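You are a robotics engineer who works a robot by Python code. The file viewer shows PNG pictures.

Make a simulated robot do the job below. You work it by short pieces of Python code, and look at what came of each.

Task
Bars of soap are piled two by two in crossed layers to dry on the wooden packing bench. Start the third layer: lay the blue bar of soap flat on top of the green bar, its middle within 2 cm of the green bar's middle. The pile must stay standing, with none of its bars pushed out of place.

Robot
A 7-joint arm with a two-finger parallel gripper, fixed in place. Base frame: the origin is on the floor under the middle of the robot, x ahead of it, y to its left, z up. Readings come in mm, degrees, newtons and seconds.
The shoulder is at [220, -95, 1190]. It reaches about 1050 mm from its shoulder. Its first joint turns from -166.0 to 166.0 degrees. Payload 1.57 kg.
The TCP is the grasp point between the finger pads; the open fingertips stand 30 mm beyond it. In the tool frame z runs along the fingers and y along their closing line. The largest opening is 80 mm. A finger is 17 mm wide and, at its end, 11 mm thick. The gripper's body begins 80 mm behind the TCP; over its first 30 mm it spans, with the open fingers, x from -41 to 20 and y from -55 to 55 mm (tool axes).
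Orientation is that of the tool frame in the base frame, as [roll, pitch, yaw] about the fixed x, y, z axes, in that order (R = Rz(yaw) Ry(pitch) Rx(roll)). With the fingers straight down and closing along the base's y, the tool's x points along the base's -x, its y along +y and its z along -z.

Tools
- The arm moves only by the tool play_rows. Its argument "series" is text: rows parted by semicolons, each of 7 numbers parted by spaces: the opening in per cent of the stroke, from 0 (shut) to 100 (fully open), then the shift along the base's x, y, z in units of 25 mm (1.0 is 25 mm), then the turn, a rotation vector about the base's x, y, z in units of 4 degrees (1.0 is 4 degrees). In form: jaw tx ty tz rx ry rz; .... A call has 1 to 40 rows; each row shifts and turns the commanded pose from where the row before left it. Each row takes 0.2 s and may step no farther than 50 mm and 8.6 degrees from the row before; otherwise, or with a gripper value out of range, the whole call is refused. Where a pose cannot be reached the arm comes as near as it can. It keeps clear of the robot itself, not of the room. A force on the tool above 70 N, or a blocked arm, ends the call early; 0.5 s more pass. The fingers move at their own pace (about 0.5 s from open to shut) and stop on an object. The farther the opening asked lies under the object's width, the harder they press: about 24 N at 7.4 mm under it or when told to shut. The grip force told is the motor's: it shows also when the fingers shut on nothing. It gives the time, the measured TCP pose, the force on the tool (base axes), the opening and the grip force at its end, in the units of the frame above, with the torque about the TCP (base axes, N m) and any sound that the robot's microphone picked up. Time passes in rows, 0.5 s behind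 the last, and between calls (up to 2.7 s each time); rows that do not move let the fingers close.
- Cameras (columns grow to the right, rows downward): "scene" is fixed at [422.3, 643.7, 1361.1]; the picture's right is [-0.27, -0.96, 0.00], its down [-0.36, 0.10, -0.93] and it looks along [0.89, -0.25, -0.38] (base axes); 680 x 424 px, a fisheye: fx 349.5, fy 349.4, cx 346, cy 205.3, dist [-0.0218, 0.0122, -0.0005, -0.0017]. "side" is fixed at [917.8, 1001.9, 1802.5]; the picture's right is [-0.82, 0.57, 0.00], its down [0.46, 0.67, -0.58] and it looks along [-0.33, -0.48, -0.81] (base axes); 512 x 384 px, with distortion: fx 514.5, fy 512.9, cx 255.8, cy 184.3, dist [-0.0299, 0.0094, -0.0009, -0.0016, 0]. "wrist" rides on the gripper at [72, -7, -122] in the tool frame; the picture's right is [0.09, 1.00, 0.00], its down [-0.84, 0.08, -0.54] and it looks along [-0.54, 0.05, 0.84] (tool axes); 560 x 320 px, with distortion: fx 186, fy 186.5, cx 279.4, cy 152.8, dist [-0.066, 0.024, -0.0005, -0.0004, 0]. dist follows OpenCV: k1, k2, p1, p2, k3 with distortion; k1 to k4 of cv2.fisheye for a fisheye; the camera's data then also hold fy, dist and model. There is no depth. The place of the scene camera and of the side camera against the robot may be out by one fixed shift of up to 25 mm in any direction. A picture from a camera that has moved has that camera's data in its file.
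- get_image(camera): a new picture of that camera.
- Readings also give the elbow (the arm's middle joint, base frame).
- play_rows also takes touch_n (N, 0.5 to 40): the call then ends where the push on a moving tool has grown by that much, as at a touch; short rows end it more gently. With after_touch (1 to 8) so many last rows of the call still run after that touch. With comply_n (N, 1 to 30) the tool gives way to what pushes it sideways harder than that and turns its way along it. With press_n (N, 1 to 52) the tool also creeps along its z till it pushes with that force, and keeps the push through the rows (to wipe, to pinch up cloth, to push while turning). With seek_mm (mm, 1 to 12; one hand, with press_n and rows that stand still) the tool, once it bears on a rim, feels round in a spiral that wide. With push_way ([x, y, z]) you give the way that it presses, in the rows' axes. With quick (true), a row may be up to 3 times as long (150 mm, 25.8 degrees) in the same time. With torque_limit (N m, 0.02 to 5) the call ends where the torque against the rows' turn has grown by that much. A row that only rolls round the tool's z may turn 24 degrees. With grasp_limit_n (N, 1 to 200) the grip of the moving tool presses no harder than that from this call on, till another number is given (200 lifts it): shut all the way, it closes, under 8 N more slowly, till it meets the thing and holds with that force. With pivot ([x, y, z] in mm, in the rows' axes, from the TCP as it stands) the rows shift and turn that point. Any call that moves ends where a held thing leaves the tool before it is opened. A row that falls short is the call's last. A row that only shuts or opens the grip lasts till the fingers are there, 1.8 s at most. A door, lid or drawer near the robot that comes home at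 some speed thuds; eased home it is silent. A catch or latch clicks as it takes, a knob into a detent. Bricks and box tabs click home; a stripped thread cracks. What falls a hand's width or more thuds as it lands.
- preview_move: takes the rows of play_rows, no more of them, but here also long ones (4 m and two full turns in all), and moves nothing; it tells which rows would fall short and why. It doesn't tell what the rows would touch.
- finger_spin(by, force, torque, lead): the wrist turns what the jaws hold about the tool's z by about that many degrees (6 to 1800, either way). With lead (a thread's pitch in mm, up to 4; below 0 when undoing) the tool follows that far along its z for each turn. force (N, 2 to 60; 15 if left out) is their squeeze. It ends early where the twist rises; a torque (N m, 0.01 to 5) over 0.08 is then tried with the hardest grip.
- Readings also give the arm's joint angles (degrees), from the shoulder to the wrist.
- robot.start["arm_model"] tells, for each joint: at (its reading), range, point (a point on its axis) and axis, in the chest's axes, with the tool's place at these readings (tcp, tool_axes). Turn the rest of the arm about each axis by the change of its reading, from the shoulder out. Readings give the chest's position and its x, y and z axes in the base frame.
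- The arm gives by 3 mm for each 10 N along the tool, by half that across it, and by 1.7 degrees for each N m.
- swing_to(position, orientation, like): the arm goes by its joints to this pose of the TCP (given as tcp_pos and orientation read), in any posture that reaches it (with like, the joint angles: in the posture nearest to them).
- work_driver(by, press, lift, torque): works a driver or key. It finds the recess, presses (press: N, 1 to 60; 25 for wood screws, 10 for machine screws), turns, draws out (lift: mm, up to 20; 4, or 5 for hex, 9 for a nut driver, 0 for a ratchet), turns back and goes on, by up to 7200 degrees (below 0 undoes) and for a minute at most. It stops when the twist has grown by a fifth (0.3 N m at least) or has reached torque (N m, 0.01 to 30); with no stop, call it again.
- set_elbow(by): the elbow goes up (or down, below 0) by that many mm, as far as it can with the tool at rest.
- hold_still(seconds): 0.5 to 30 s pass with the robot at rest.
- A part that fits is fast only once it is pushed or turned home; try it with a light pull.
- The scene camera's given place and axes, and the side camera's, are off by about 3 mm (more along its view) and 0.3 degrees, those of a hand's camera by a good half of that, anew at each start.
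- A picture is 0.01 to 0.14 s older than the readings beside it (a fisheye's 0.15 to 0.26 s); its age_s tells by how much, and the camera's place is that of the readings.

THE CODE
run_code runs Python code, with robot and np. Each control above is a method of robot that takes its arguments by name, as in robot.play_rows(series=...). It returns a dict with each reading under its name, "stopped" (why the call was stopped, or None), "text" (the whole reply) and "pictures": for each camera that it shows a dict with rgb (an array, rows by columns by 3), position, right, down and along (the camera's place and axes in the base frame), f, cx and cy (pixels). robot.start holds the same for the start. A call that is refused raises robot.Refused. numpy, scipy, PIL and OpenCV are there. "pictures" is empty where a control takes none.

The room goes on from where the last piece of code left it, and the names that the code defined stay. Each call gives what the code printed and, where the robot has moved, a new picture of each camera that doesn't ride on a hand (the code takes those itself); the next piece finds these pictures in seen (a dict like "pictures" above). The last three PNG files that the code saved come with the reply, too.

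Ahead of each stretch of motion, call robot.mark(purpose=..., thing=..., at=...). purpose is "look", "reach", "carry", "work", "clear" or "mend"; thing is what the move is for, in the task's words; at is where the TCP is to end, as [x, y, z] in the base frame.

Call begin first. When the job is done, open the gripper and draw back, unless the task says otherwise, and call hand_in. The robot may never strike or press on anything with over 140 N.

Request:
begin()

```text
The code runs in /workdir/runs/start0.
time_s: 0.0
tcp_pos: [394.8, 483.2, 1033.8]
orientation: [-180.0, 0.0, -180.0]
ft_force: [1.1, -0.8, 0.2]
ft_torque: [-0.01, -0.02, 0.04]
finger_gap: 80.0
gripper_force: 0.1
joint angles: [-75.3, 38.6, -2.8, 96.6, -11.3, 52.3, 57.5]
elbow: [297.4, 196.6, 1501.9]
chest position: [219.4, 0.3, 1190.0]
chest axes: [[1.0, 0.0, -0.0007], [0.0, 1.0, -0.0007], [0.0007, 0.0007, 1.0]]
at 0 s; pictures: scene, side
```

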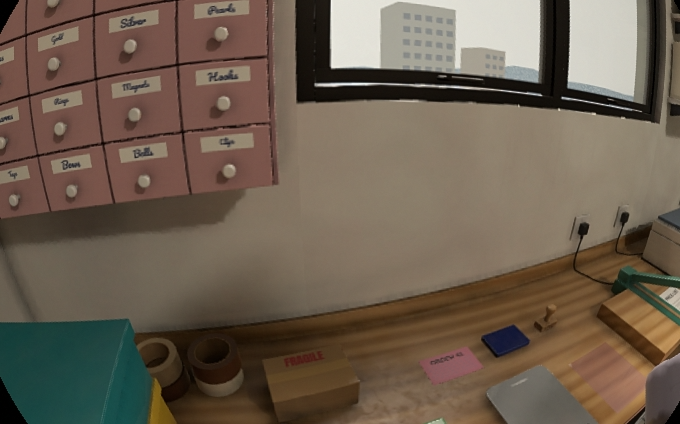

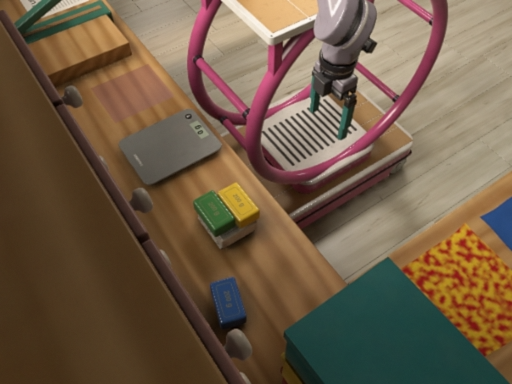

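```python
from PIL import Image
import cv2
print(robot.start.keys())
print(robot.start['arm_model'])
for k,p in robot.start['pictures'].items():
    print(k,{a:b for a,b in p.items() if a!='rgb'})
w=robot.get_image(camera='wrist')
print(w['text'])
p=w['pictures']['wrist'];print({a:b for a,b in p.items() if a!='rgb'})
Image.fromarray(p['rgb']).resize((1120,640),Image.LANCZOS).save('w.png')
s=robot.start['pictures']['side']['rgb']
Image.fromarray(s).crop((170,165,290,345)).resize((960,1440),Image.BICUBIC).save('s.png')
```

```text
dict_keys(['stopped', 'text', 'time_s', 'tcp_pos', 'orientation', 'ft_force', 'ft_torque', 'finger_gap', 'gripper_force', 'joint angles', 'elbow', 'chest position', 'chest axes', 'pictures', 'arm_model'])
{'at': [-75.31, 38.61, -2.82, 96.58, -11.3, 52.29, 57.54], 'range': [[-164.0, 164.0], [-84.0, 118.0], [-147.0, 147.0], [2.0, 147.0], [-164.0, 164.0], [-164.0, 164.0], [-172.0, 172.0]], 'point': [[-0.8, -95.7, -149.4], [-0.9, -95.9, 0.6], [19.7, -17.2, 102.5], [77.6, 196.4, 315.2], [113.0, 306.6, 256.5], [172.4, 481.9, 70.9], [172.4, 482.0, 0.9]], 'axis': [[0.0007, 0.0007, -1.0], [-0.9673, 0.2536, -0.0005], [0.1577, 0.603, 0.782], [-0.9563, 0.2906, -0.0313], [0.2264, 0.6689, -0.7081], [-0.7302, 0.4652, -0.5004], [0.0008, 0.0008, -1.0]], 'slides': [False, False, False, False, False, False, False], 'tcp': [172.6, 482.1, -154.1], 'tool_axes': [[-1.0, 0.0001, -0.0008], [0.0001, 1.0, 0.0008], [0.0008, 0.0008, -1.0]]}
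scene {'position': array([ 422.3,  643.7, 1361.1]), 'right': array([-0.2714, -0.9625,  0.    ]), 'down': array([-0.3624,  0.1022, -0.9264]), 'along': array([ 0.8916, -0.2515, -0.3766]), 'f': 349.5, 'cx': 346.0, 'cy': 205.3, 'fy': 349.4, 'dist': array([-0.0218,  0.0122, -0.0005, -0.0017]), 'model': 'fisheye', 'age_s': 0.2}
wrist {'position': array([ 322.4,  477. , 1154.9]), 'right': array([-9.300e-02,  9.957e-01, -8.000e-04]), 'down': array([0.8361, 0.0785, 0.543 ]), 'along': array([ 0.5407,  0.0499, -0.8397]), 'f': 186.0, 'cx': 279.4, 'cy': 152.8, 'fy': 186.5, 'dist': array([-0.066 ,  0.024 , -0.0005, -0.0004,  0.    ]), 'model': 'radial', 'age_s': 0.052}
side {'position': array([ 917.8, 1001.9, 1802.5]), 'right': array([-0.8249,  0.5653,  0.    ]), 'down': array([ 0.4595,  0.6705, -0.5825]), 'along': array([-0.3293, -0.4805, -0.8128]), 'f': 514.5, 'cx': 255.8, 'cy': 184.3, 'fy': 512.9, 'dist': array([-0.0299,  0.0094, -0.0009, -0.0016,  0.    ]), 'model': 'radial', 'age_s': 0.114}
taken
{'position': array([ 322.4,  477. , 1154.9]), 'right': array([-9.300e-02,  9.957e-01, -8.000e-04]), 'down': array([0.8361, 0.0785, 0.543 ]), 'along': array([ 0.5407,  0.0499, -0.8397]), 'f': 186.0, 'cx': 279.4, 'cy': 152.8, 'fy': 186.5, 'dist': array([-0.066 ,  0.024 , -0.0005, -0.0004,  0.    ]), 'model': 'radial', 'age_s': 0.052}
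at 0 s; pictures: w.png, s.png
```

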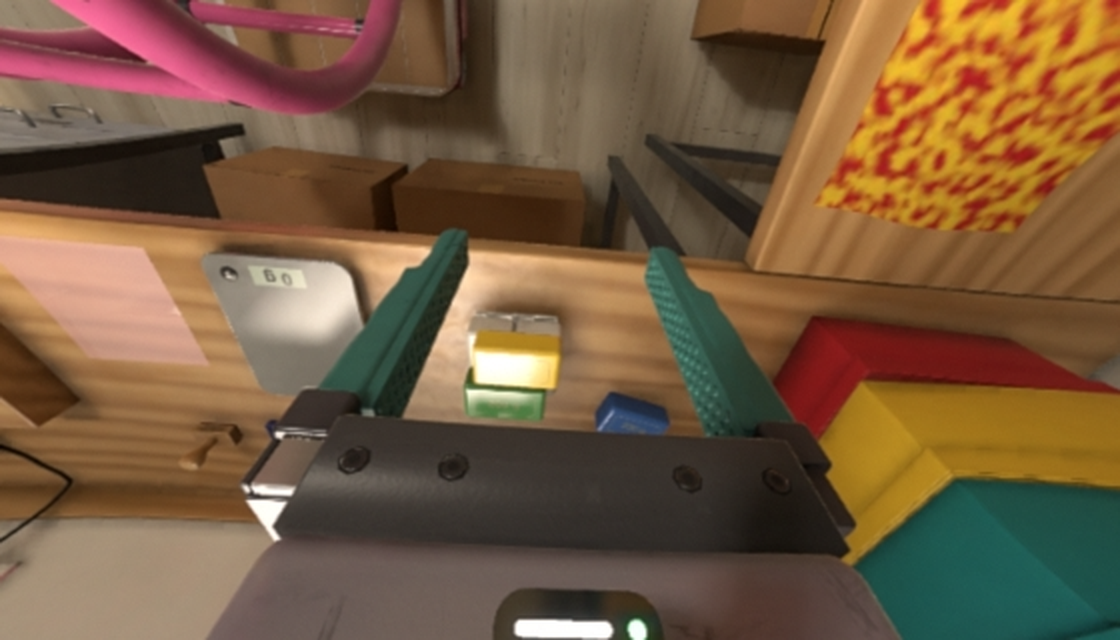

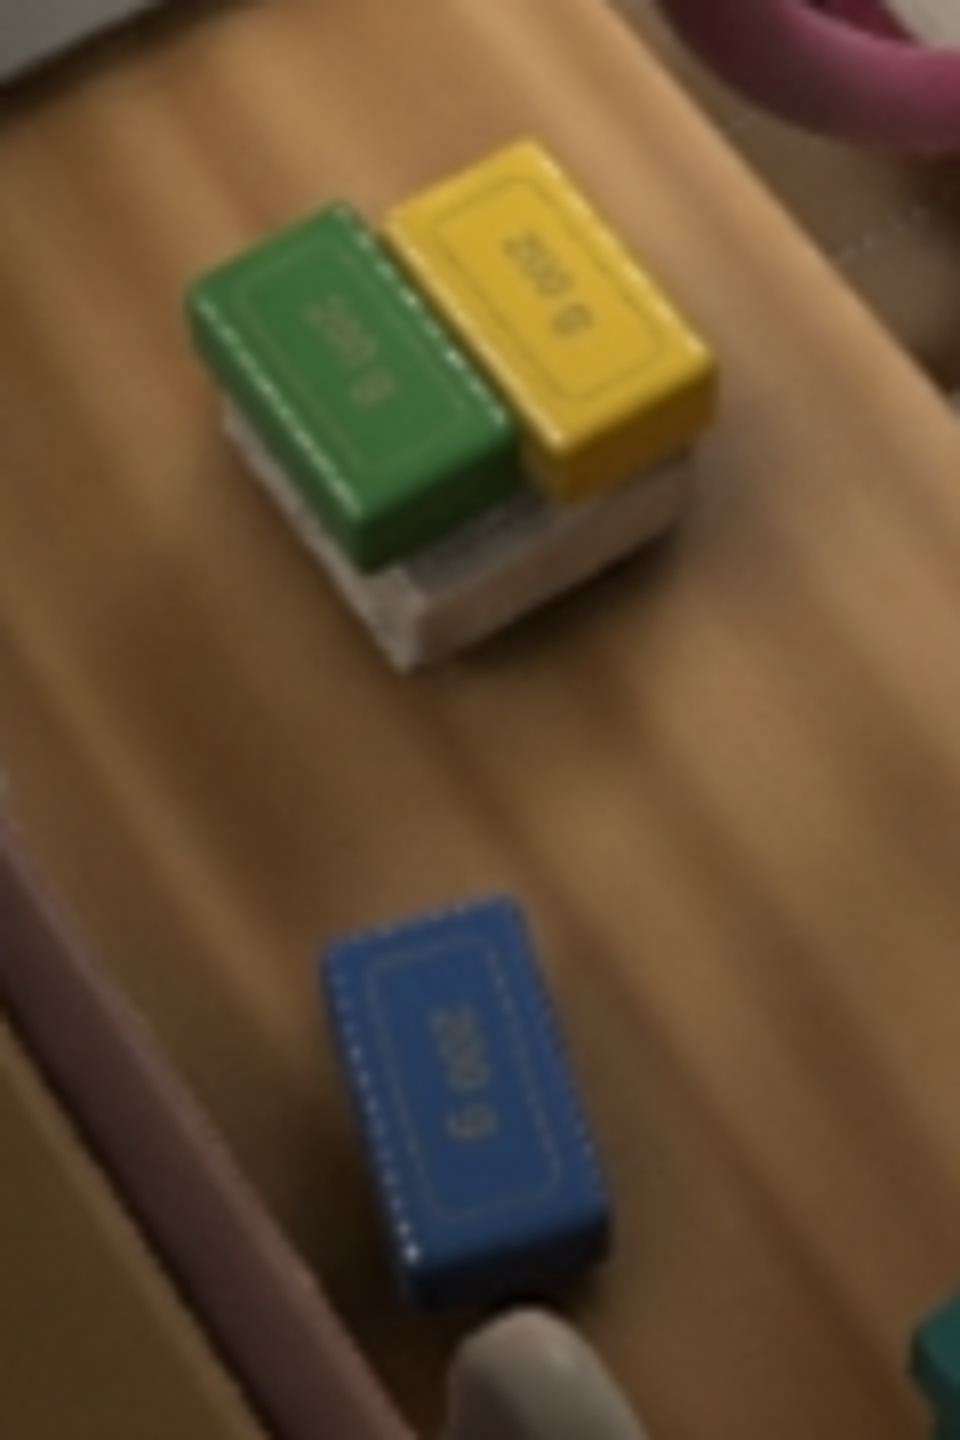

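```python
from scipy.spatial.transform import Rotation as Rot
from scipy.optimize import least_squares
def grab(cam,n=5):
    ps=[robot.get_image(camera=cam)['pictures'][cam] for _ in range(n)]
    p=dict(ps[-1]); p['rgb']=np.mean([q['rgb'].astype(float) for q in ps],0).round().astype(np.uint8); return p
def KK(p): return np.array([[p['f'],0,p['cx']],[0,p['fy'],p['cy']],[0,0,1.]])
def RR(p):
    M=np.array([p['right'],p['down'],p['along']],float); u,_,v=np.linalg.svd(M); return u@v
def ray(p,uv):
    uv=np.array(uv,float).reshape(-1,1,2)
    if p['model']=='fisheye': n=cv2.fisheye.undistortPoints(uv,KK(p),np.array(p['dist'],float))
    else: n=cv2.undistortPointsIter(uv,KK(p),np.array(p['dist'],float),None,None,(3,100,1e-9))
    n=n.reshape(-1,2); d=np.c_[n,np.ones(len(n))]@RR(p); return d/np.linalg.norm(d,axis=1,keepdims=True)
def proj(p,X,sh=0):
    X=np.array(X,float).reshape(-1,3); c=(X-(p['position']+sh))@RR(p).T
    if p['model']=='fisheye': return cv2.fisheye.projectPoints(c.reshape(-1,1,3),np.zeros(3),np.zeros(3),KK(p),np.array(p['dist'],float))[0].reshape(-1,2)
    return cv2.projectPoints(c,np.zeros(3),np.zeros(3),KK(p),np.array(p['dist'],float))[0].reshape(-1,2)
def onz(p,uv,z,sh=0):
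    d=ray(p,uv); o=p['position']+sh; return o+d*((z-o[2])/d[:,2:3])
def tri(obs):
    A=np.zeros((3,3));b=np.zeros(3);L=[]
    for p,uv in obs:
        d=ray(p,uv)[0];M=np.eye(3)-np.outer(d,d);A+=M;b+=M@p['position'];L.append((M,p['position']))
    X=np.linalg.solve(A,b);return X,[np.linalg.norm(M@(X-o)) for M,o in L]
def crop(p,box,k,name,gain=1):
    a=np.clip(p['rgb'].astype(float)*gain,0,255).astype(np.uint8)
    im=Image.fromarray(a).crop(box).resize(((box[2]-box[0])*k,(box[3]-box[1])*k),Image.BICUBIC); im.save(name); return im
def un(box,k,uv): return (np.array(uv,float)+.5)/k-.5+np.array(box[:2])
np.set_printoptions(precision=1,suppress=True)
S0=grab('side');W0=grab('wrist');C0=grab('scene')
crop(W0,(220,145,350,225),10,'w.png')
crop(S0,(280,20,400,160),8,'s.png')
crop(C0,(0,0,680,424),2,'c.png',1.4)
```

```text
at 0 s; pictures: w.png, s.png, c.png
```

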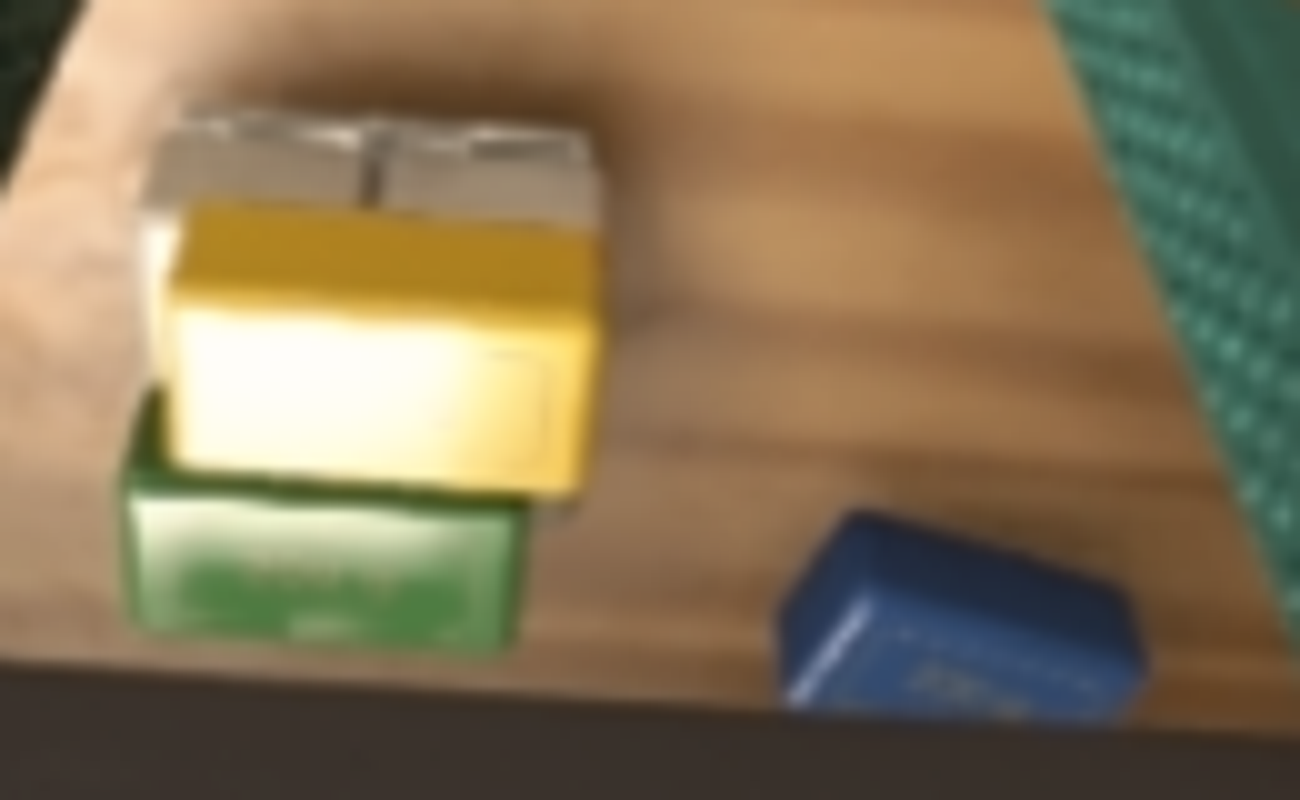

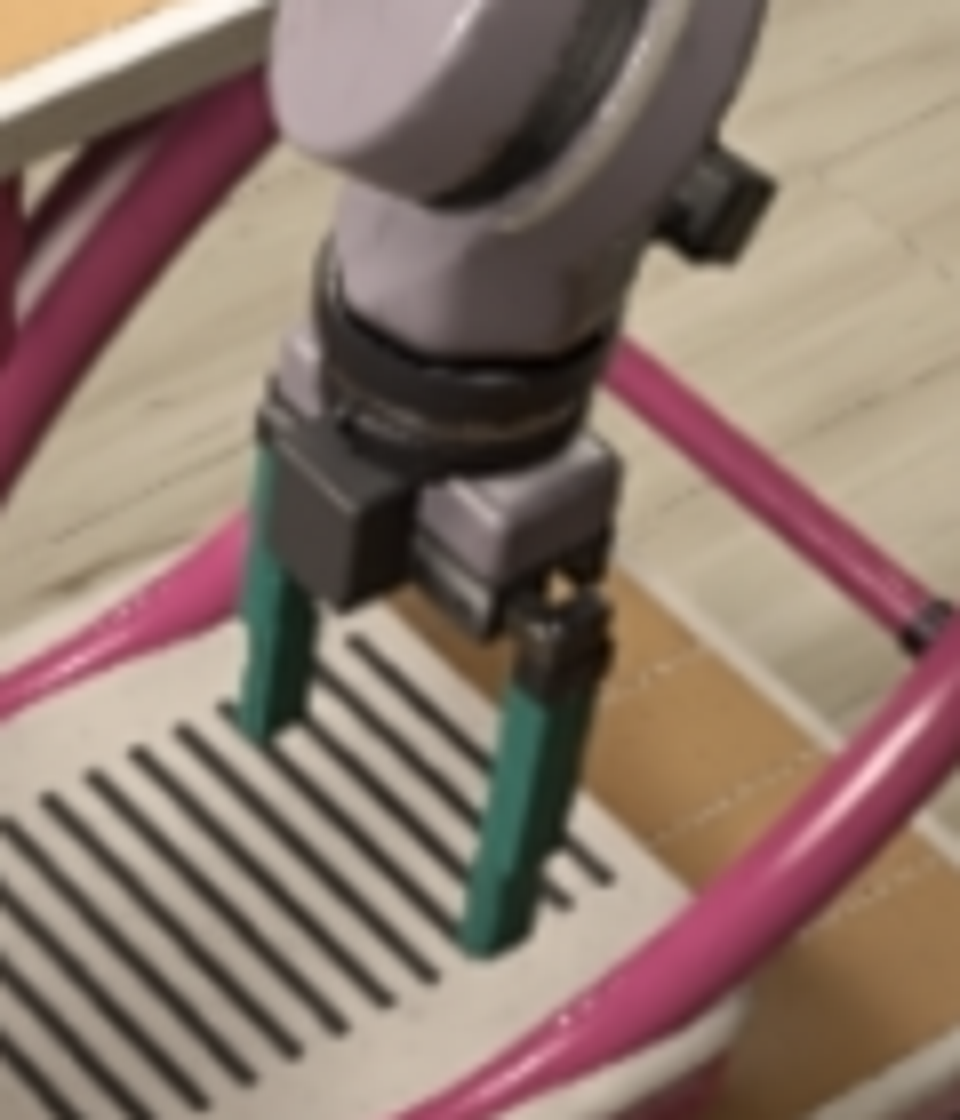

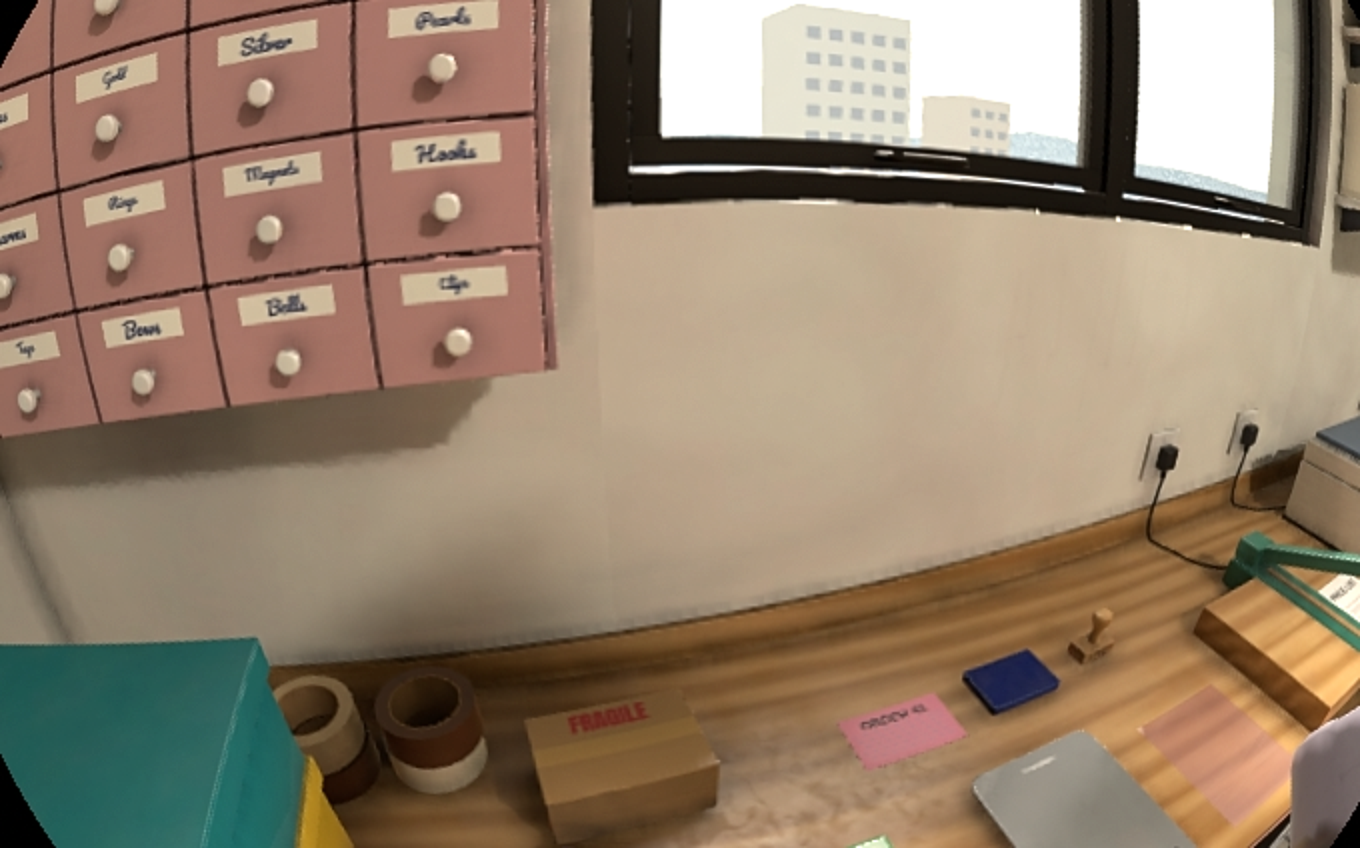

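```python
sb=(170,165,290,345); wb=(220,145,350,225)
sp={'y0':(530,138),'y1':(718,360),'y2':(562,452),'y3':(385,215),'g0':(342,198),'g1':(520,428),'g2':(358,522),'g3':(186,288),'b0':(515,890),'b1':(612,1205),'b2':(412,1265),'b3':(322,945)}
wp={'y0':(168,295),'y1':(603,320),'y2':(580,497),'y3':(172,468),'g0':(118,485),'g1':(532,510),'g2':(512,655),'g3':(135,632),'b0':(868,590),'b1':(1148,670)}
for k in wp: print(k,*tri([(S0,un(sb,8,sp[k])),(W0,un(wb,10,wp[k]))]))
tcp=np.array(robot.start['tcp_pos'])
for sy in (-1,1):
  for dx in (-8.5,8.5):
    for dy in (40,51):
      X=tcp+[dx,sy*dy,-30]; print(sy,dx,dy,(proj(S0,X)[0]-[280,20]+.5)*8-.5, (proj(W0,X)[0]+.5)*2-.5)
# scene cam green corner
print(tri([(C0,(442.7,417.7)),(S0,un(sb,8,sp['g3']))]))
print(tri([(C0,(442.7,417.7)),(W0,un(wb,10,wp['g3']))]))
print('teal', tri([(S0,(388,258)),(W0,(480,240))]), tri([(S0,(285,333)),(C0,(128,319))]))
```

```text
y0 [570.  413.  861.4] [np.float64(1.20390329285292), np.float64(1.203903292852807)]
y1 [568.7 502.7 859.8] [np.float64(2.239119407522343), np.float64(2.239119407522302)]
y2 [619.8 502.7 859.5] [np.float64(2.5488085824545457), np.float64(2.5488085824545563)]
y3 [618.  412.5 862. ] [np.float64(1.462098089420328), np.float64(1.462098089420368)]
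g0 [624.7 400.4 861.7] [np.float64(1.5603448245486289), np.float64(1.5603448245485672)]
g1 [624.9 491.5 860.3] [np.float64(1.4653399600668089), np.float64(1.4653399600667834)]
g2 [675.8 490.6 858.3] [np.float64(1.659461202332824), np.float64(1.659461202332709)]
g3 [675.5 401.  859.6] [np.float64(1.2733610998856943), np.float64(1.2733610998856544)]
b0 [690.8 585.4 816.3] [np.float64(2.8696249937477907), np.float64(2.8696249937476206)]
b1 [718.1 670.2 814.2] [np.float64(3.6970580685883747), np.float64(3.6970580685883503)]
-1 -8.5 40 [271.  741.7] [467.9 233.5]
-1 -8.5 51 [245.5 716.9] [442.4 231.4]
-1 8.5 40 [220.4 768.1] [469.2 268.6]
-1 8.5 51 [195.  743.1] [445.1 266.6]
1 -8.5 40 [464.  929.4] [650.1 249.5]
1 -8.5 51 [491.6 956.2] [674.2 251.7]
1 8.5 40 [412.6 957.8] [642.  282.9]
1 8.5 51 [440.2 984.9] [664.9 284.9]
(array([677.1, 408.7, 866.7]), [np.float64(1.4375748186437474), np.float64(1.4375748186436454)])
(array([686.7, 399.5, 849.3]), [np.float64(2.4502518338669743), np.float64(2.450251833867129)])
teal (array([ 516.5,  784.4, 1018.5]), [np.float64(16.886164368957317), np.float64(16.886164368957246)]) (array([ 746.6,  822. , 1107.7]), [np.float64(0.9571956208073553), np.float64(0.9571956208075053)])
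at 0 s; pictures: none, as the robot has not moved
```

```python
print((proj(S0,W0['position'])[0]-[280,20]+.5)*8-.5)
crop(S0,(40,10,240,200),6,'s.png',1.3)
crop(W0,(0,100,200,250),7,'w.png',1.0)
crop(C0,(410,280,680,424),5,'c.png',1.5)
```

```text
[627.6 275.6]
at 0 s; pictures: s.png, w.png, c.png
```

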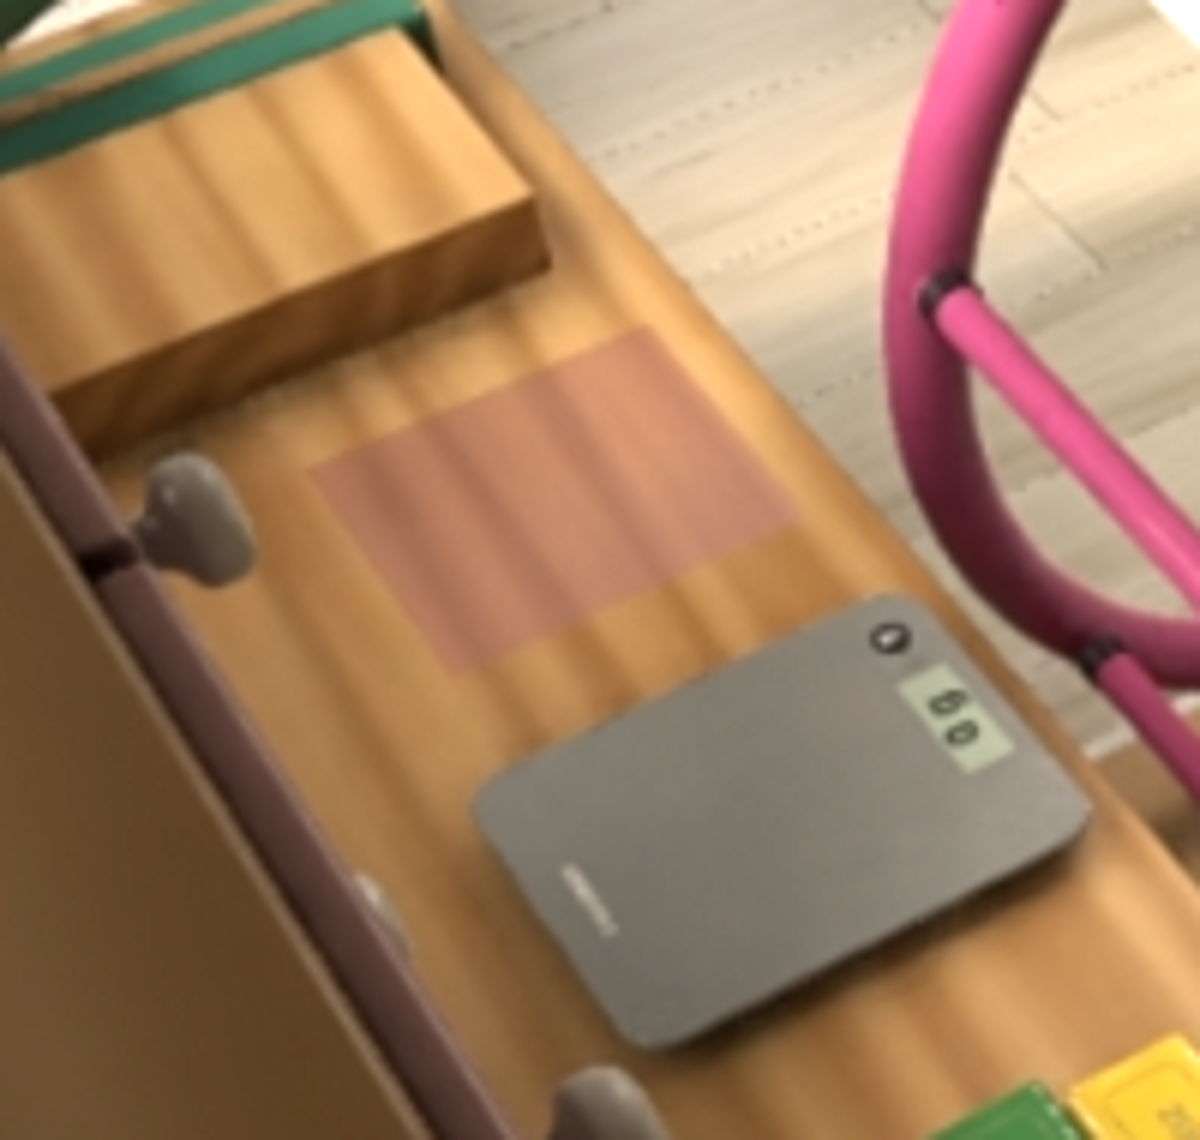

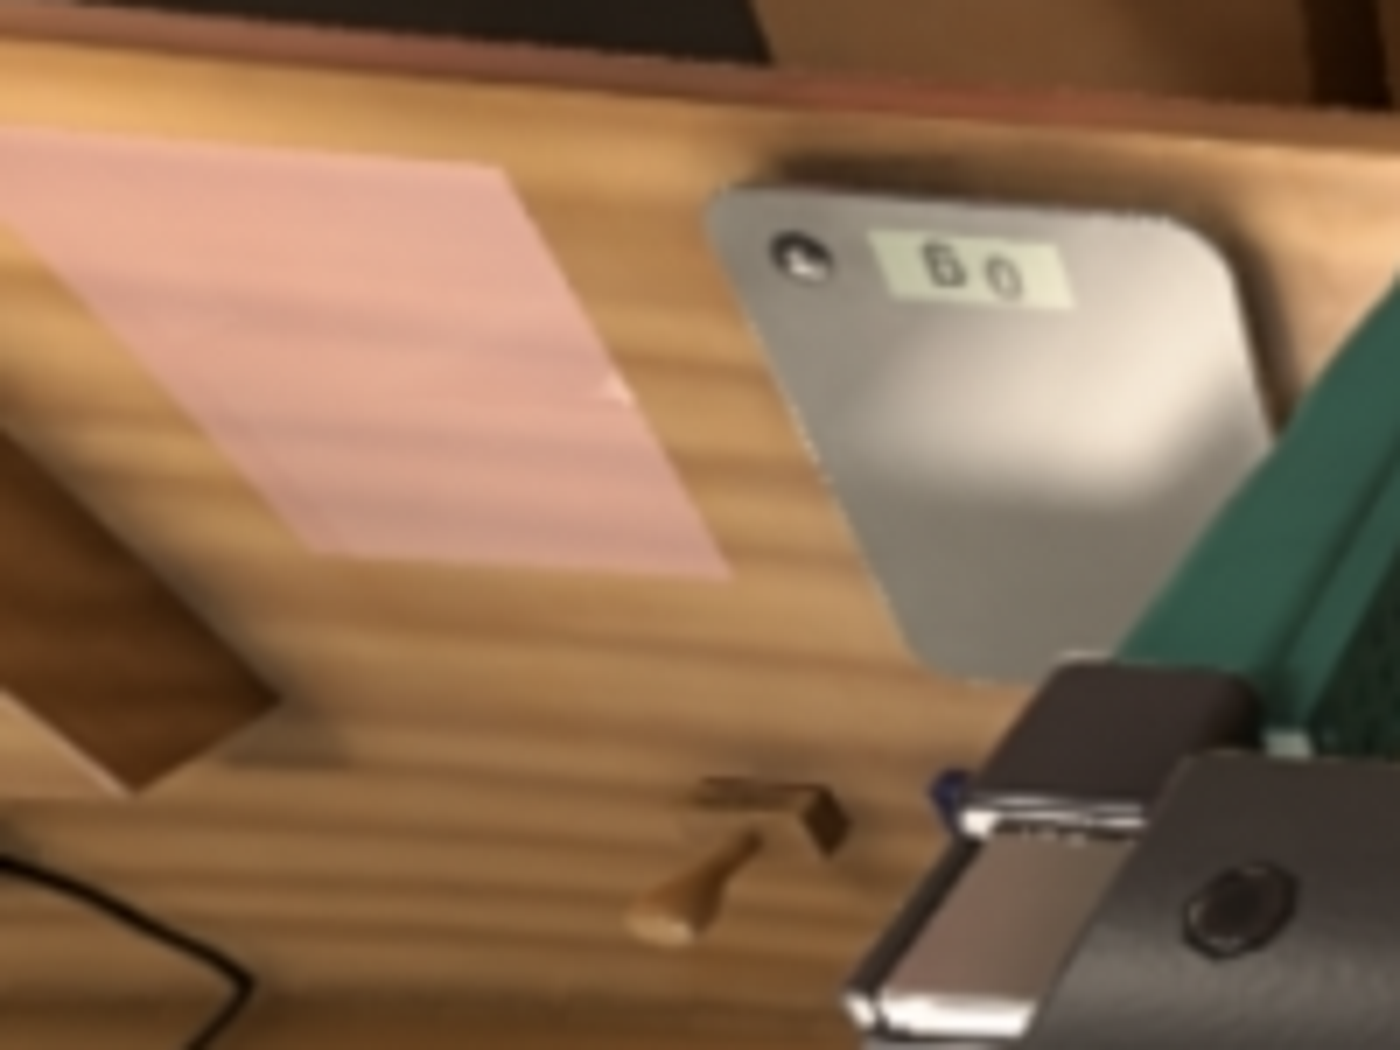

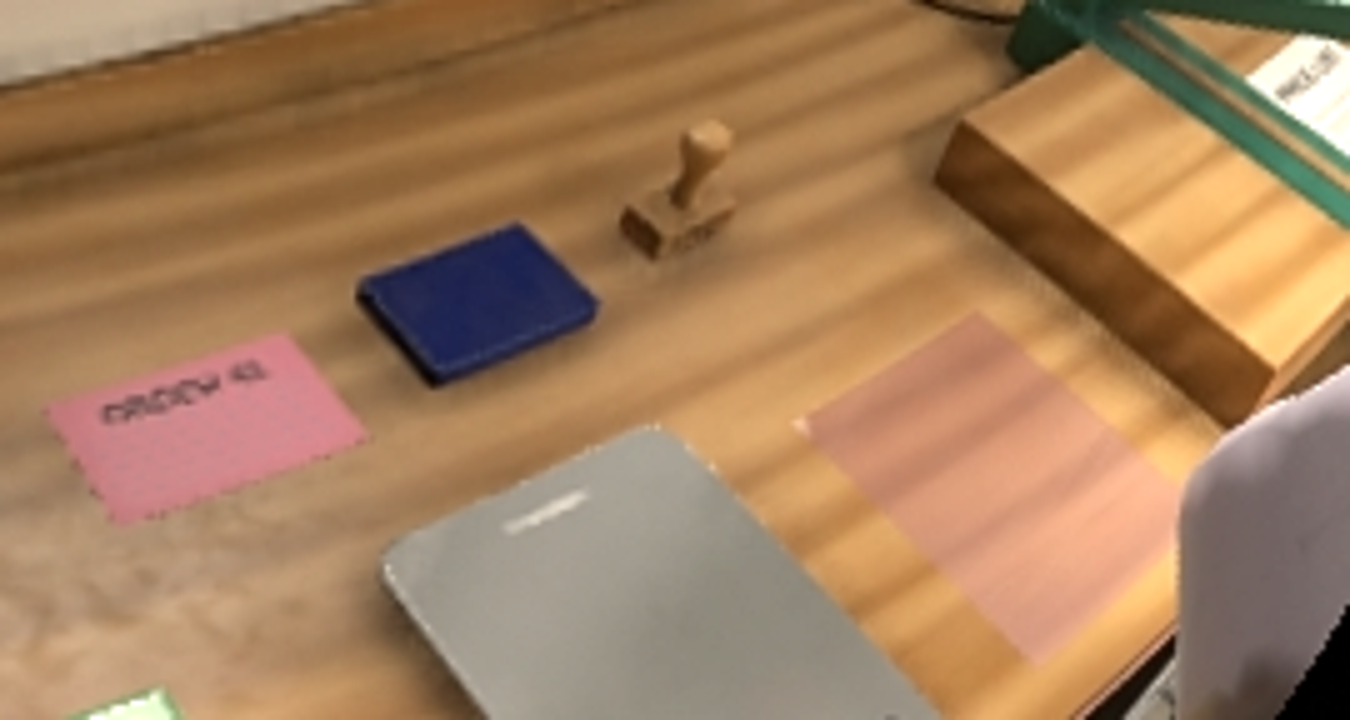

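```python
s2=lambda uv:un((40,10),6,uv); w2=lambda uv:un((0,100),7,uv); c2=lambda uv:un((410,280),5,uv); s3=lambda uv:un((280,20),8,uv)
obs={
'pA':{'S':s2((803,518)),'W':w2((502,170)),'C':c2((1037,666))},
'pB':{'S':s2((453,681)),'W':w2((735,578)),'C':c2((795,424))},
'pC':{'S':s2((306,471)),'W':w2((314,550)),'C':c2((978,309))},
'cu1':{'W':w2((283,700)),'C':c2((934,180))},
'cu2':{'W':w2((133,796)),'C':c2((962,120))},
'cu3':{'S':s2((532,195)),'C':c2((1275,371))},
'btn':{'S':s2((889,638)),'W':w2((802,258))},
'd0':{'S':s2((942,664)),'W':w2((866,229))},
'd1':{'S':s2((1015,749)),'W':w2((1060,243))},
'd2':{'S':s2((970,774)),'W':w2((1078,310))},
'd3':{'S':s2((896,686)),'W':w2((892,298))},
'stamp':{'W':w2((660,922)),'C':c2((709,137))},
'teal':{'S':(284.5,333),'C':(128.5,319)},
}
for k in wp: obs[k]={'S':un(sb,8,sp[k]),'W':un(wb,10,wp[k])}
obs['g3']['C']=c2((163,687))
cams={'S':S0,'W':W0,'C':C0}
known=[(tcp+[0,-45.5,-30],'S',s3((272,722))),(tcp+[0,45.5,-30],'S',s3((495,935))),]
names=list(obs)
X0=np.array([tri([(cams[c],uv) for c,uv in obs[n].items()])[0] for n in names])
def adj(p,t,r):
    q=dict(p); R=RR(p)@Rot.from_rotvec(np.radians(r)).as_matrix().T
    q['position']=p['position']+t; q['right'],q['down'],q['along']=R; return q
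def unpack(x):
    sh=x[:3]; e=x[3:21].reshape(3,6)
    cs={'S':adj(S0,sh+e[0,:3],e[0,3:]),'C':adj(C0,sh+e[1,:3],e[1,3:]),'W':adj(W0,e[2,:3],e[2,3:])}
    return sh,e,cs,x[21:].reshape(-1,3)
def res(x):
    sh,e,cs,X=unpack(x); r=[sh/15,e[0]/[3,3,3,.3,.3,.3],e[1]/[3,3,3,.3,.3,.3],e[2]/[1.7,1.7,1.7,.2,.2,.2]]
    for n,P in zip(names,X):
        for c,uv in obs[n].items(): r.append((proj(cs[c],P)[0]-uv)/(.8 if n in wp else .4))
    for P,c,uv in known: r.append((proj(cs[c],P)[0]-uv)/1.0)
    zs=X[[names.index(n) for n in('pA','pB','pC','cu1')],2]; r.append((zs-zs.mean())/.5)
    return np.concatenate(r)
sol=least_squares(res,np.r_[np.zeros(21),X0.ravel()])
sh,e,cs,X=unpack(sol.x); print(sol.cost*2,len(sol.fun)-len(sol.x),sh); print(np.round(e,2).tolist())
cov=np.linalg.inv(sol.jac.T@sol.jac); sd=np.sqrt(np.diag(cov))[21:].reshape(-1,3)
for n,P,s_ in zip(names,X,sd): print(n,P,s_)
```

```text
9.770469566633993 39 [ 2.  -7.1 -5.4]
[[1.58, -0.43, -0.79, 0.13, -0.22, 0.03], [-1.5, 0.15, 0.57, -0.02, -0.06, -0.04], [0.53, -0.26, -0.06, -0.03, 0.03, 0.06]]
pA [531.7  19.  778.8] [2.2 4.5 3.9]
pB [709.3  19.5 778.8] [3.  4.5 3.9]
pC [ 709.8 -140.2  778.9] [3.2 5.8 3.9]
cu1 [ 801.1 -205.1  778.8] [4.  6.6 4. ]
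cu2 [ 793.5 -192.4  831.6] [5.2 8.9 5.1]
cu3 [ 551.3 -202.4  825.3] [2.6 7.6 5.1]
btn [544.6 124.  797.6] [2.2 3.7 3.7]
d0 [532.6 148.5 796.3] [2.1 3.5 3.7]
d1 [532.2 210.1 796.5] [2.  3.1 3.5]
d2 [555.6 211.  797.9] [2.1 3.  3.5]
d3 [556.4 150.  798.4] [2.2 3.5 3.6]
stamp [852.5 -24.1 839.5] [5.8 6.9 4.9]
teal [ 752.8  816.  1099.4] [3.2 3.1 4.2]
y0 [577.7 409.8 853.8] [2.4 2.3 3.3]
y1 [576.  500.9 853.4] [2.4 2.  3.2]
y2 [627.4 501.1 853.9] [2.6 2.1 3.2]
y3 [625.9 409.7 855.4] [2.6 2.3 3.3]
g0 [632.7 397.5 855.1] [2.6 2.4 3.3]
g1 [632.5 489.7 854.6] [2.6 2.2 3.2]
g2 [683.5 488.9 853.2] [2.8 2.3 3.3]
g3 [683.5 398.7 853.7] [3.  2.3 3.2]
b0 [697.9 584.2 811.8] [2.9 2.3 3.6]
b1 [724.6 669.3 810.6] [3.  2.5 3.7]
at 0 s; pictures: none, as the robot has not moved
```

```python
Sc=cs['S'];Wc=cs['W'];Cc=cs['C']
B=onz(Sc,[un(sb,8,sp[k]) for k in('b0','b1','b2','b3')],813);print(B,B.mean(0))
ax=(B[1]-B[0]+B[2]-B[3])/2; print(np.linalg.norm(ax),np.degrees(np.arctan2(ax[1],ax[0])))
ay=(B[3]-B[0]+B[2]-B[1])/2; print(np.linalg.norm(ay),np.degrees(np.arctan2(ay[1],ay[0])))
print('teal',onz(Sc,[(388,258)],1099),'red',onz(Wc,[(406,159),(386,194)],781))
R0=Rot.from_euler('xyz',[180,0,180],degrees=True)
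def Rtool(head,tilt): return Rot.from_euler('z',head,degrees=True)*Rot.from_euler('y',-tilt,degrees=True)*R0
print(np.round(Rtool(72,25).as_matrix(),2).tolist())
def rows_from(Ps,Rs,jaws):
    out=[]
    for i in range(1,len(Ps)):
        d=(Ps[i]-Ps[i-1])/25; r=np.degrees((Rs[i]*Rs[i-1].inv()).as_rotvec())/4
        j=jaws if np.isscalar(jaws) else jaws[i]
        out.append(f"{j:.1f} "+" ".join(f"{v:.4f}" for v in np.r_[d,r]))
    return "; ".join(out)
for tilt in (0,15,20,25,30):
    Rg=Rtool(72,tilt); z=Rg.as_matrix()[:,2]
    G=np.r_[B.mean(0)[:2],801]-17*z
    pre=G-z*60+[0,0,10]
    r=robot.preview_move(series=rows_from([tcp,pre,G],[R0,Rg,Rg],100))
    print(tilt,G,pre,np.linalg.norm(G-225*z-[218.5,-95.6,1190.6]),r['text'])
```

```text
[[698.2 584.6 813. ]
 [725.  670.2 813. ]
 [774.3 655.2 813. ]
 [747.8 569.4 813. ]] [736.3 619.8 813. ]
89.71930631618686 72.71705502011788
51.659777286365596 -16.963761344799597
teal [[ 555.1  811.2 1099. ]] red [[551.7 817.5 781. ]
 [674.  816.4 781. ]]
[[-0.28, -0.95, 0.13], [-0.86, 0.31, 0.4], [-0.42, 0.0, -0.91]]
0 [736.3 619.8 818. ] [736.3 619.8 888. ] 895.4107558122877 would fall short: row 1, 2 (row 1: the arm is stretched; short by 75.0 mm and 13.0 degrees; no clear posture reaches the last pose from here)
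15 [735.  615.6 817.4] [730.2 600.9 885.4] 838.3952438200372 would fall short: row 2 (row 2: the arm is stretched; short by 29.0 mm and 0.0 degrees; no clear posture reaches the last pose from here; it does with the tool turned by [29.0, -9.0, 0.0] degrees about the base axes)
20 [734.5 614.3 817. ] [728.2 594.8 883.4] 820.9810069460009 every row is in reach
25 [734.1 613.  816.4] [726.3 588.9 880.8] 804.6865266048088 every row is in reach
30 [733.7 611.7 815.7] [724.4 583.2 877.7] 789.7087831896469 every row is in reach
at 0 s; pictures: scene, side
```

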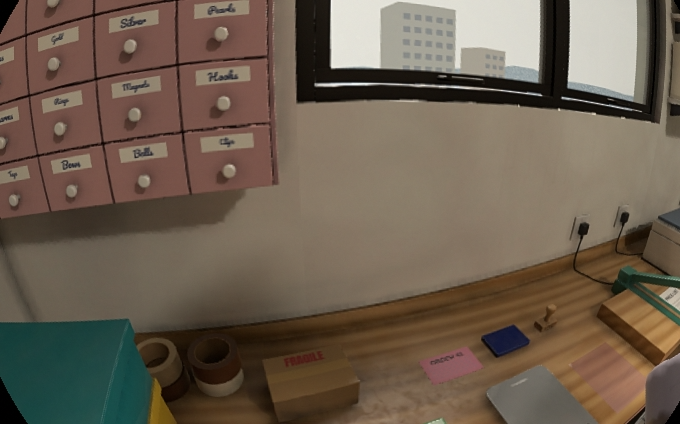

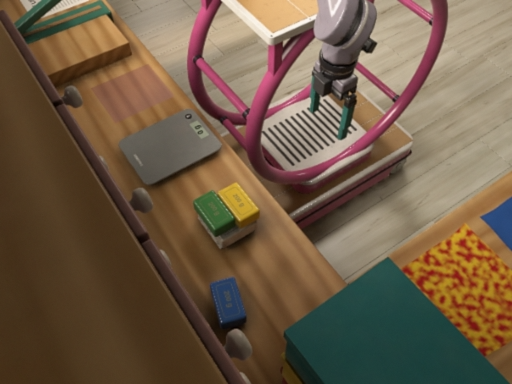

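```python
from scipy.spatial.transform import Slerp
from math import comb
def bez(C,s):
    C=np.array(C,float);n=len(C)-1
    return sum(comb(n,i)*((1-s)**(n-i)*s**i)[:,None]*C[i] for i in range(n+1))
def path(C,Ra,Rb,n,r0=0,r1=1):
    t=np.linspace(0,1,n+1); s=3*t**2-2*t**3
    u=np.linspace(0,1,500); Q=bez(C,u); L=np.r_[0,np.cumsum(np.linalg.norm(np.diff(Q,axis=0),axis=1))]
    P=bez(C,np.interp(s,L/L[-1],u))
    tr=np.clip((t-r0)/(r1-r0),0,1); sr=np.clip(3*tr**2-2*tr**3,0,1)
    sl=Slerp([0,1],Rot.concatenate([Ra,Rb])); return P,[sl(v) for v in sr]
TILT=25
Rg=Rtool(72.8,TILT); zg=Rg.as_matrix()[:,2]
G=np.r_[B.mean(0)[:2],801]-17*zg
pre=G+np.array([-4,-13,62])
P,Rs=path([tcp,tcp+[150,30,0],pre+[-15,-25,100],pre],R0,Rg,16)
ser=rows_from(P,Rs,100); print(P)
pv=robot.preview_move(series=ser)['text'];print(pv)
if 'every row' in pv:
    robot.mark(purpose='reach',thing='blue bar of soap',at=[float(v) for v in G])
    r=robot.play_rows(series=ser); print(r['text']); cmdP,cmdR=P[-1],Rs[-1]
    W1=grab('wrist'); S1=grab('side')
    crop(W1,(0,0,560,320),2,'w.png'); crop(W1,(200,50,360,190),8,'w2.png',1.3)
```

```text
[[ 394.8  483.2 1033.8]
 [ 399.3  484.1 1033.8]
 [ 412.1  486.8 1033.6]
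 [ 432.   491.2 1032.7]
 [ 457.5  497.2 1030.7]
 [ 487.5  504.9 1027. ]
 [ 520.6  514.  1021.2]
 [ 555.4  524.4 1013.1]
 [ 590.5  535.7 1002.2]
 [ 624.5  547.5  988.7]
 [ 655.7  559.4  972.3]
 [ 682.7  570.8  953.5]
 [ 703.8  581.   933.1]
 [ 718.2  589.4  912.7]
 [ 726.2  595.4  895. ]
 [ 729.4  598.8  882.8]
 [ 730.2  600.   878.4]]
every row is in reach
time_s: 4.3
tcp_pos: [728.7, 599.7, 878.6]
orientation: [-179.9, 24.9, -107.2]
ft_force: [-0.2, 0.1, -0.1]
ft_torque: [-0.01, 0.0, -0.01]
finger_gap: 80.0
gripper_force: 0.0
joint angles: [-43.1, 76.0, 21.4, 49.9, -27.0, 38.5, -25.8]
elbow: [523.2, 210.1, 1258.3]
joints allow a turn about the tool's z of: [240.0, -160.0]
chest position: [219.7, 0.4, 1189.9]
chest axes: [[1.0, 0.0, -0.001], [0.0, 1.0, -0.0008], [0.001, 0.0008, 1.0]]
at 4 s; pictures: scene, side, w.png, w2.png
```

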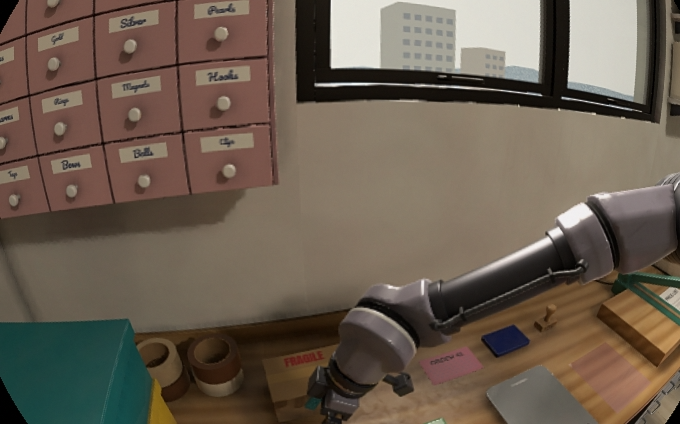

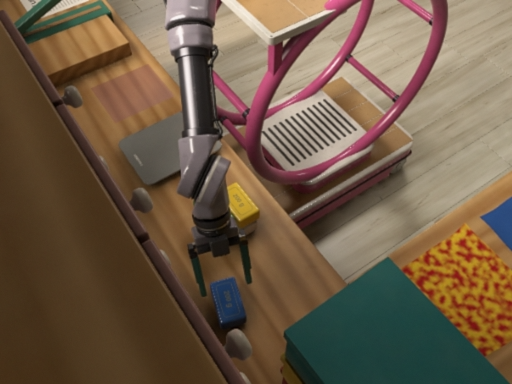

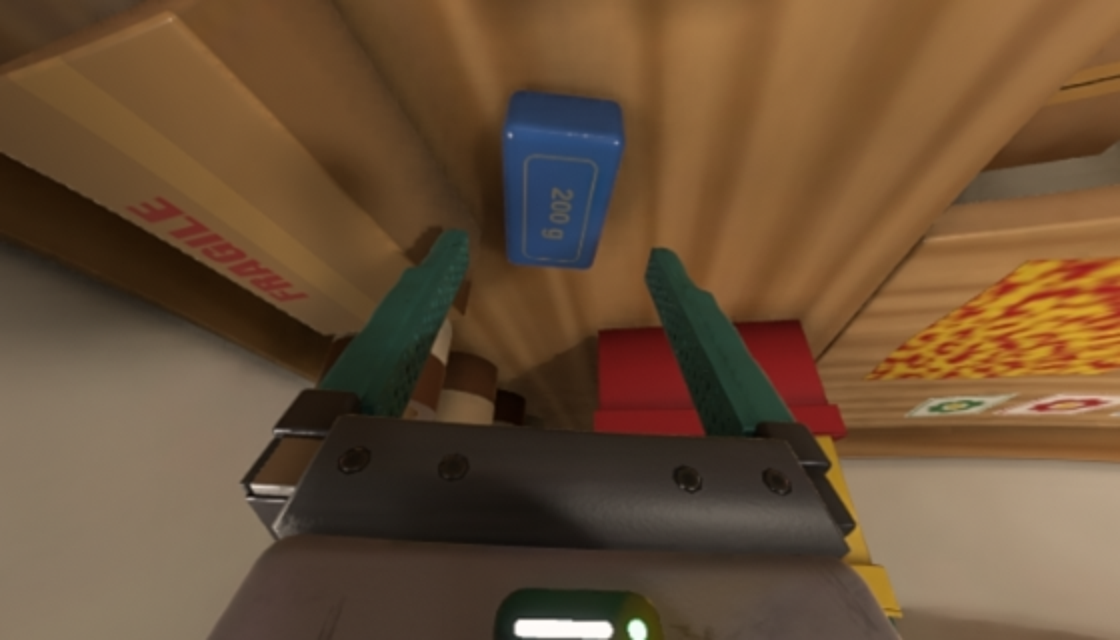

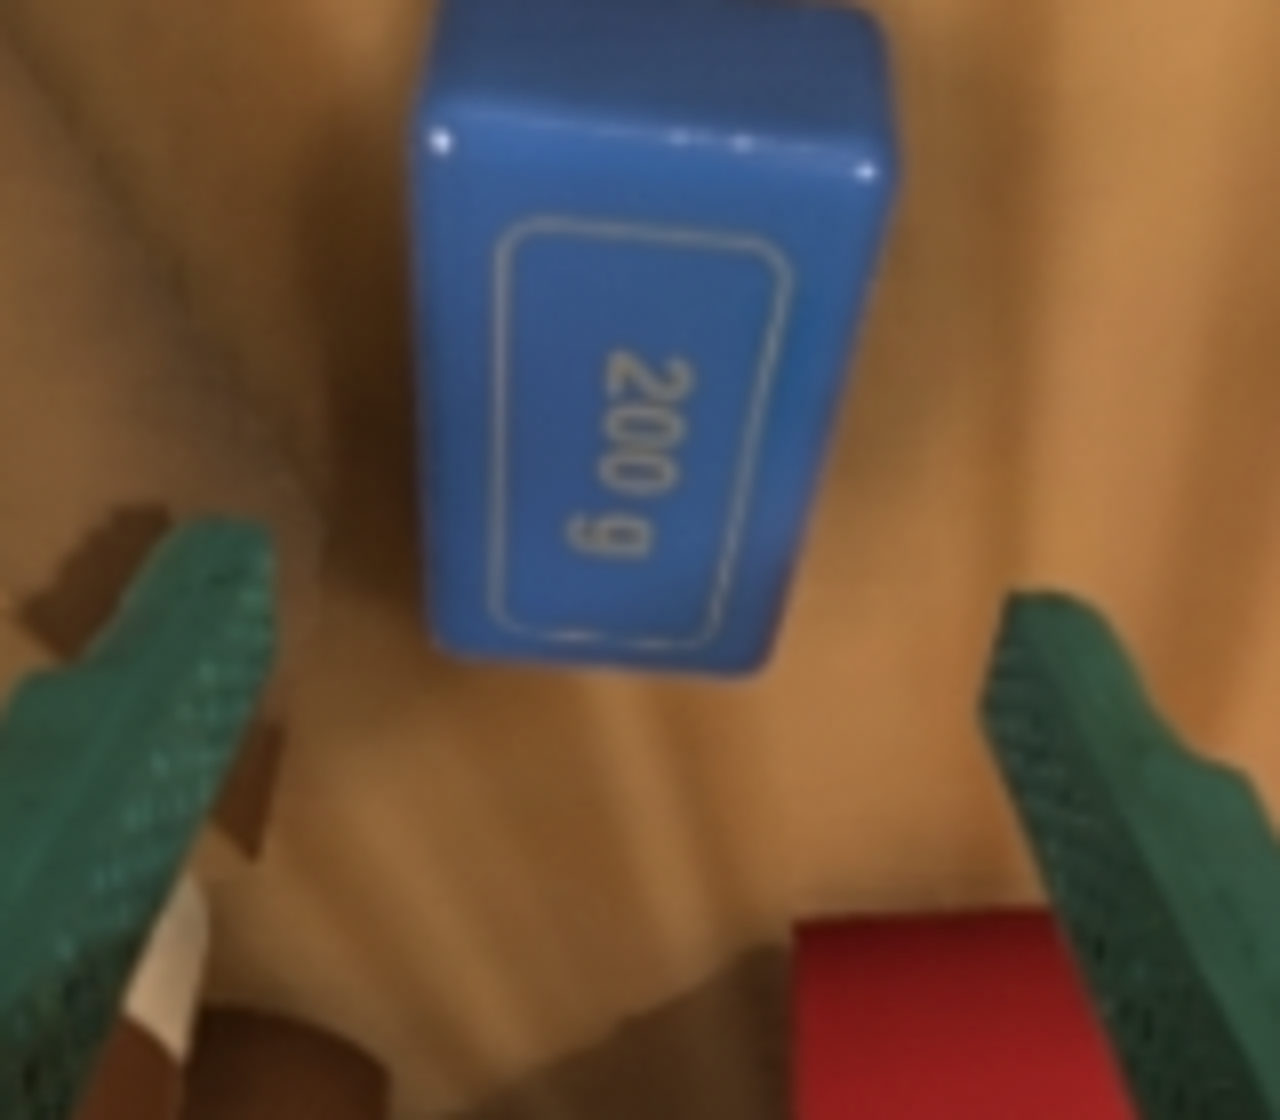

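```python
r1=r
crop(S1,(180,235,265,335),12,'s.png',1.8)
crop(W1,(280,140,440,220),8,'w.png',1.5)
crop(W0,(360,120,480,220),8,'w2.png',1.3)
```

```text
at 4 s; pictures: s.png, w.png, w2.png
```

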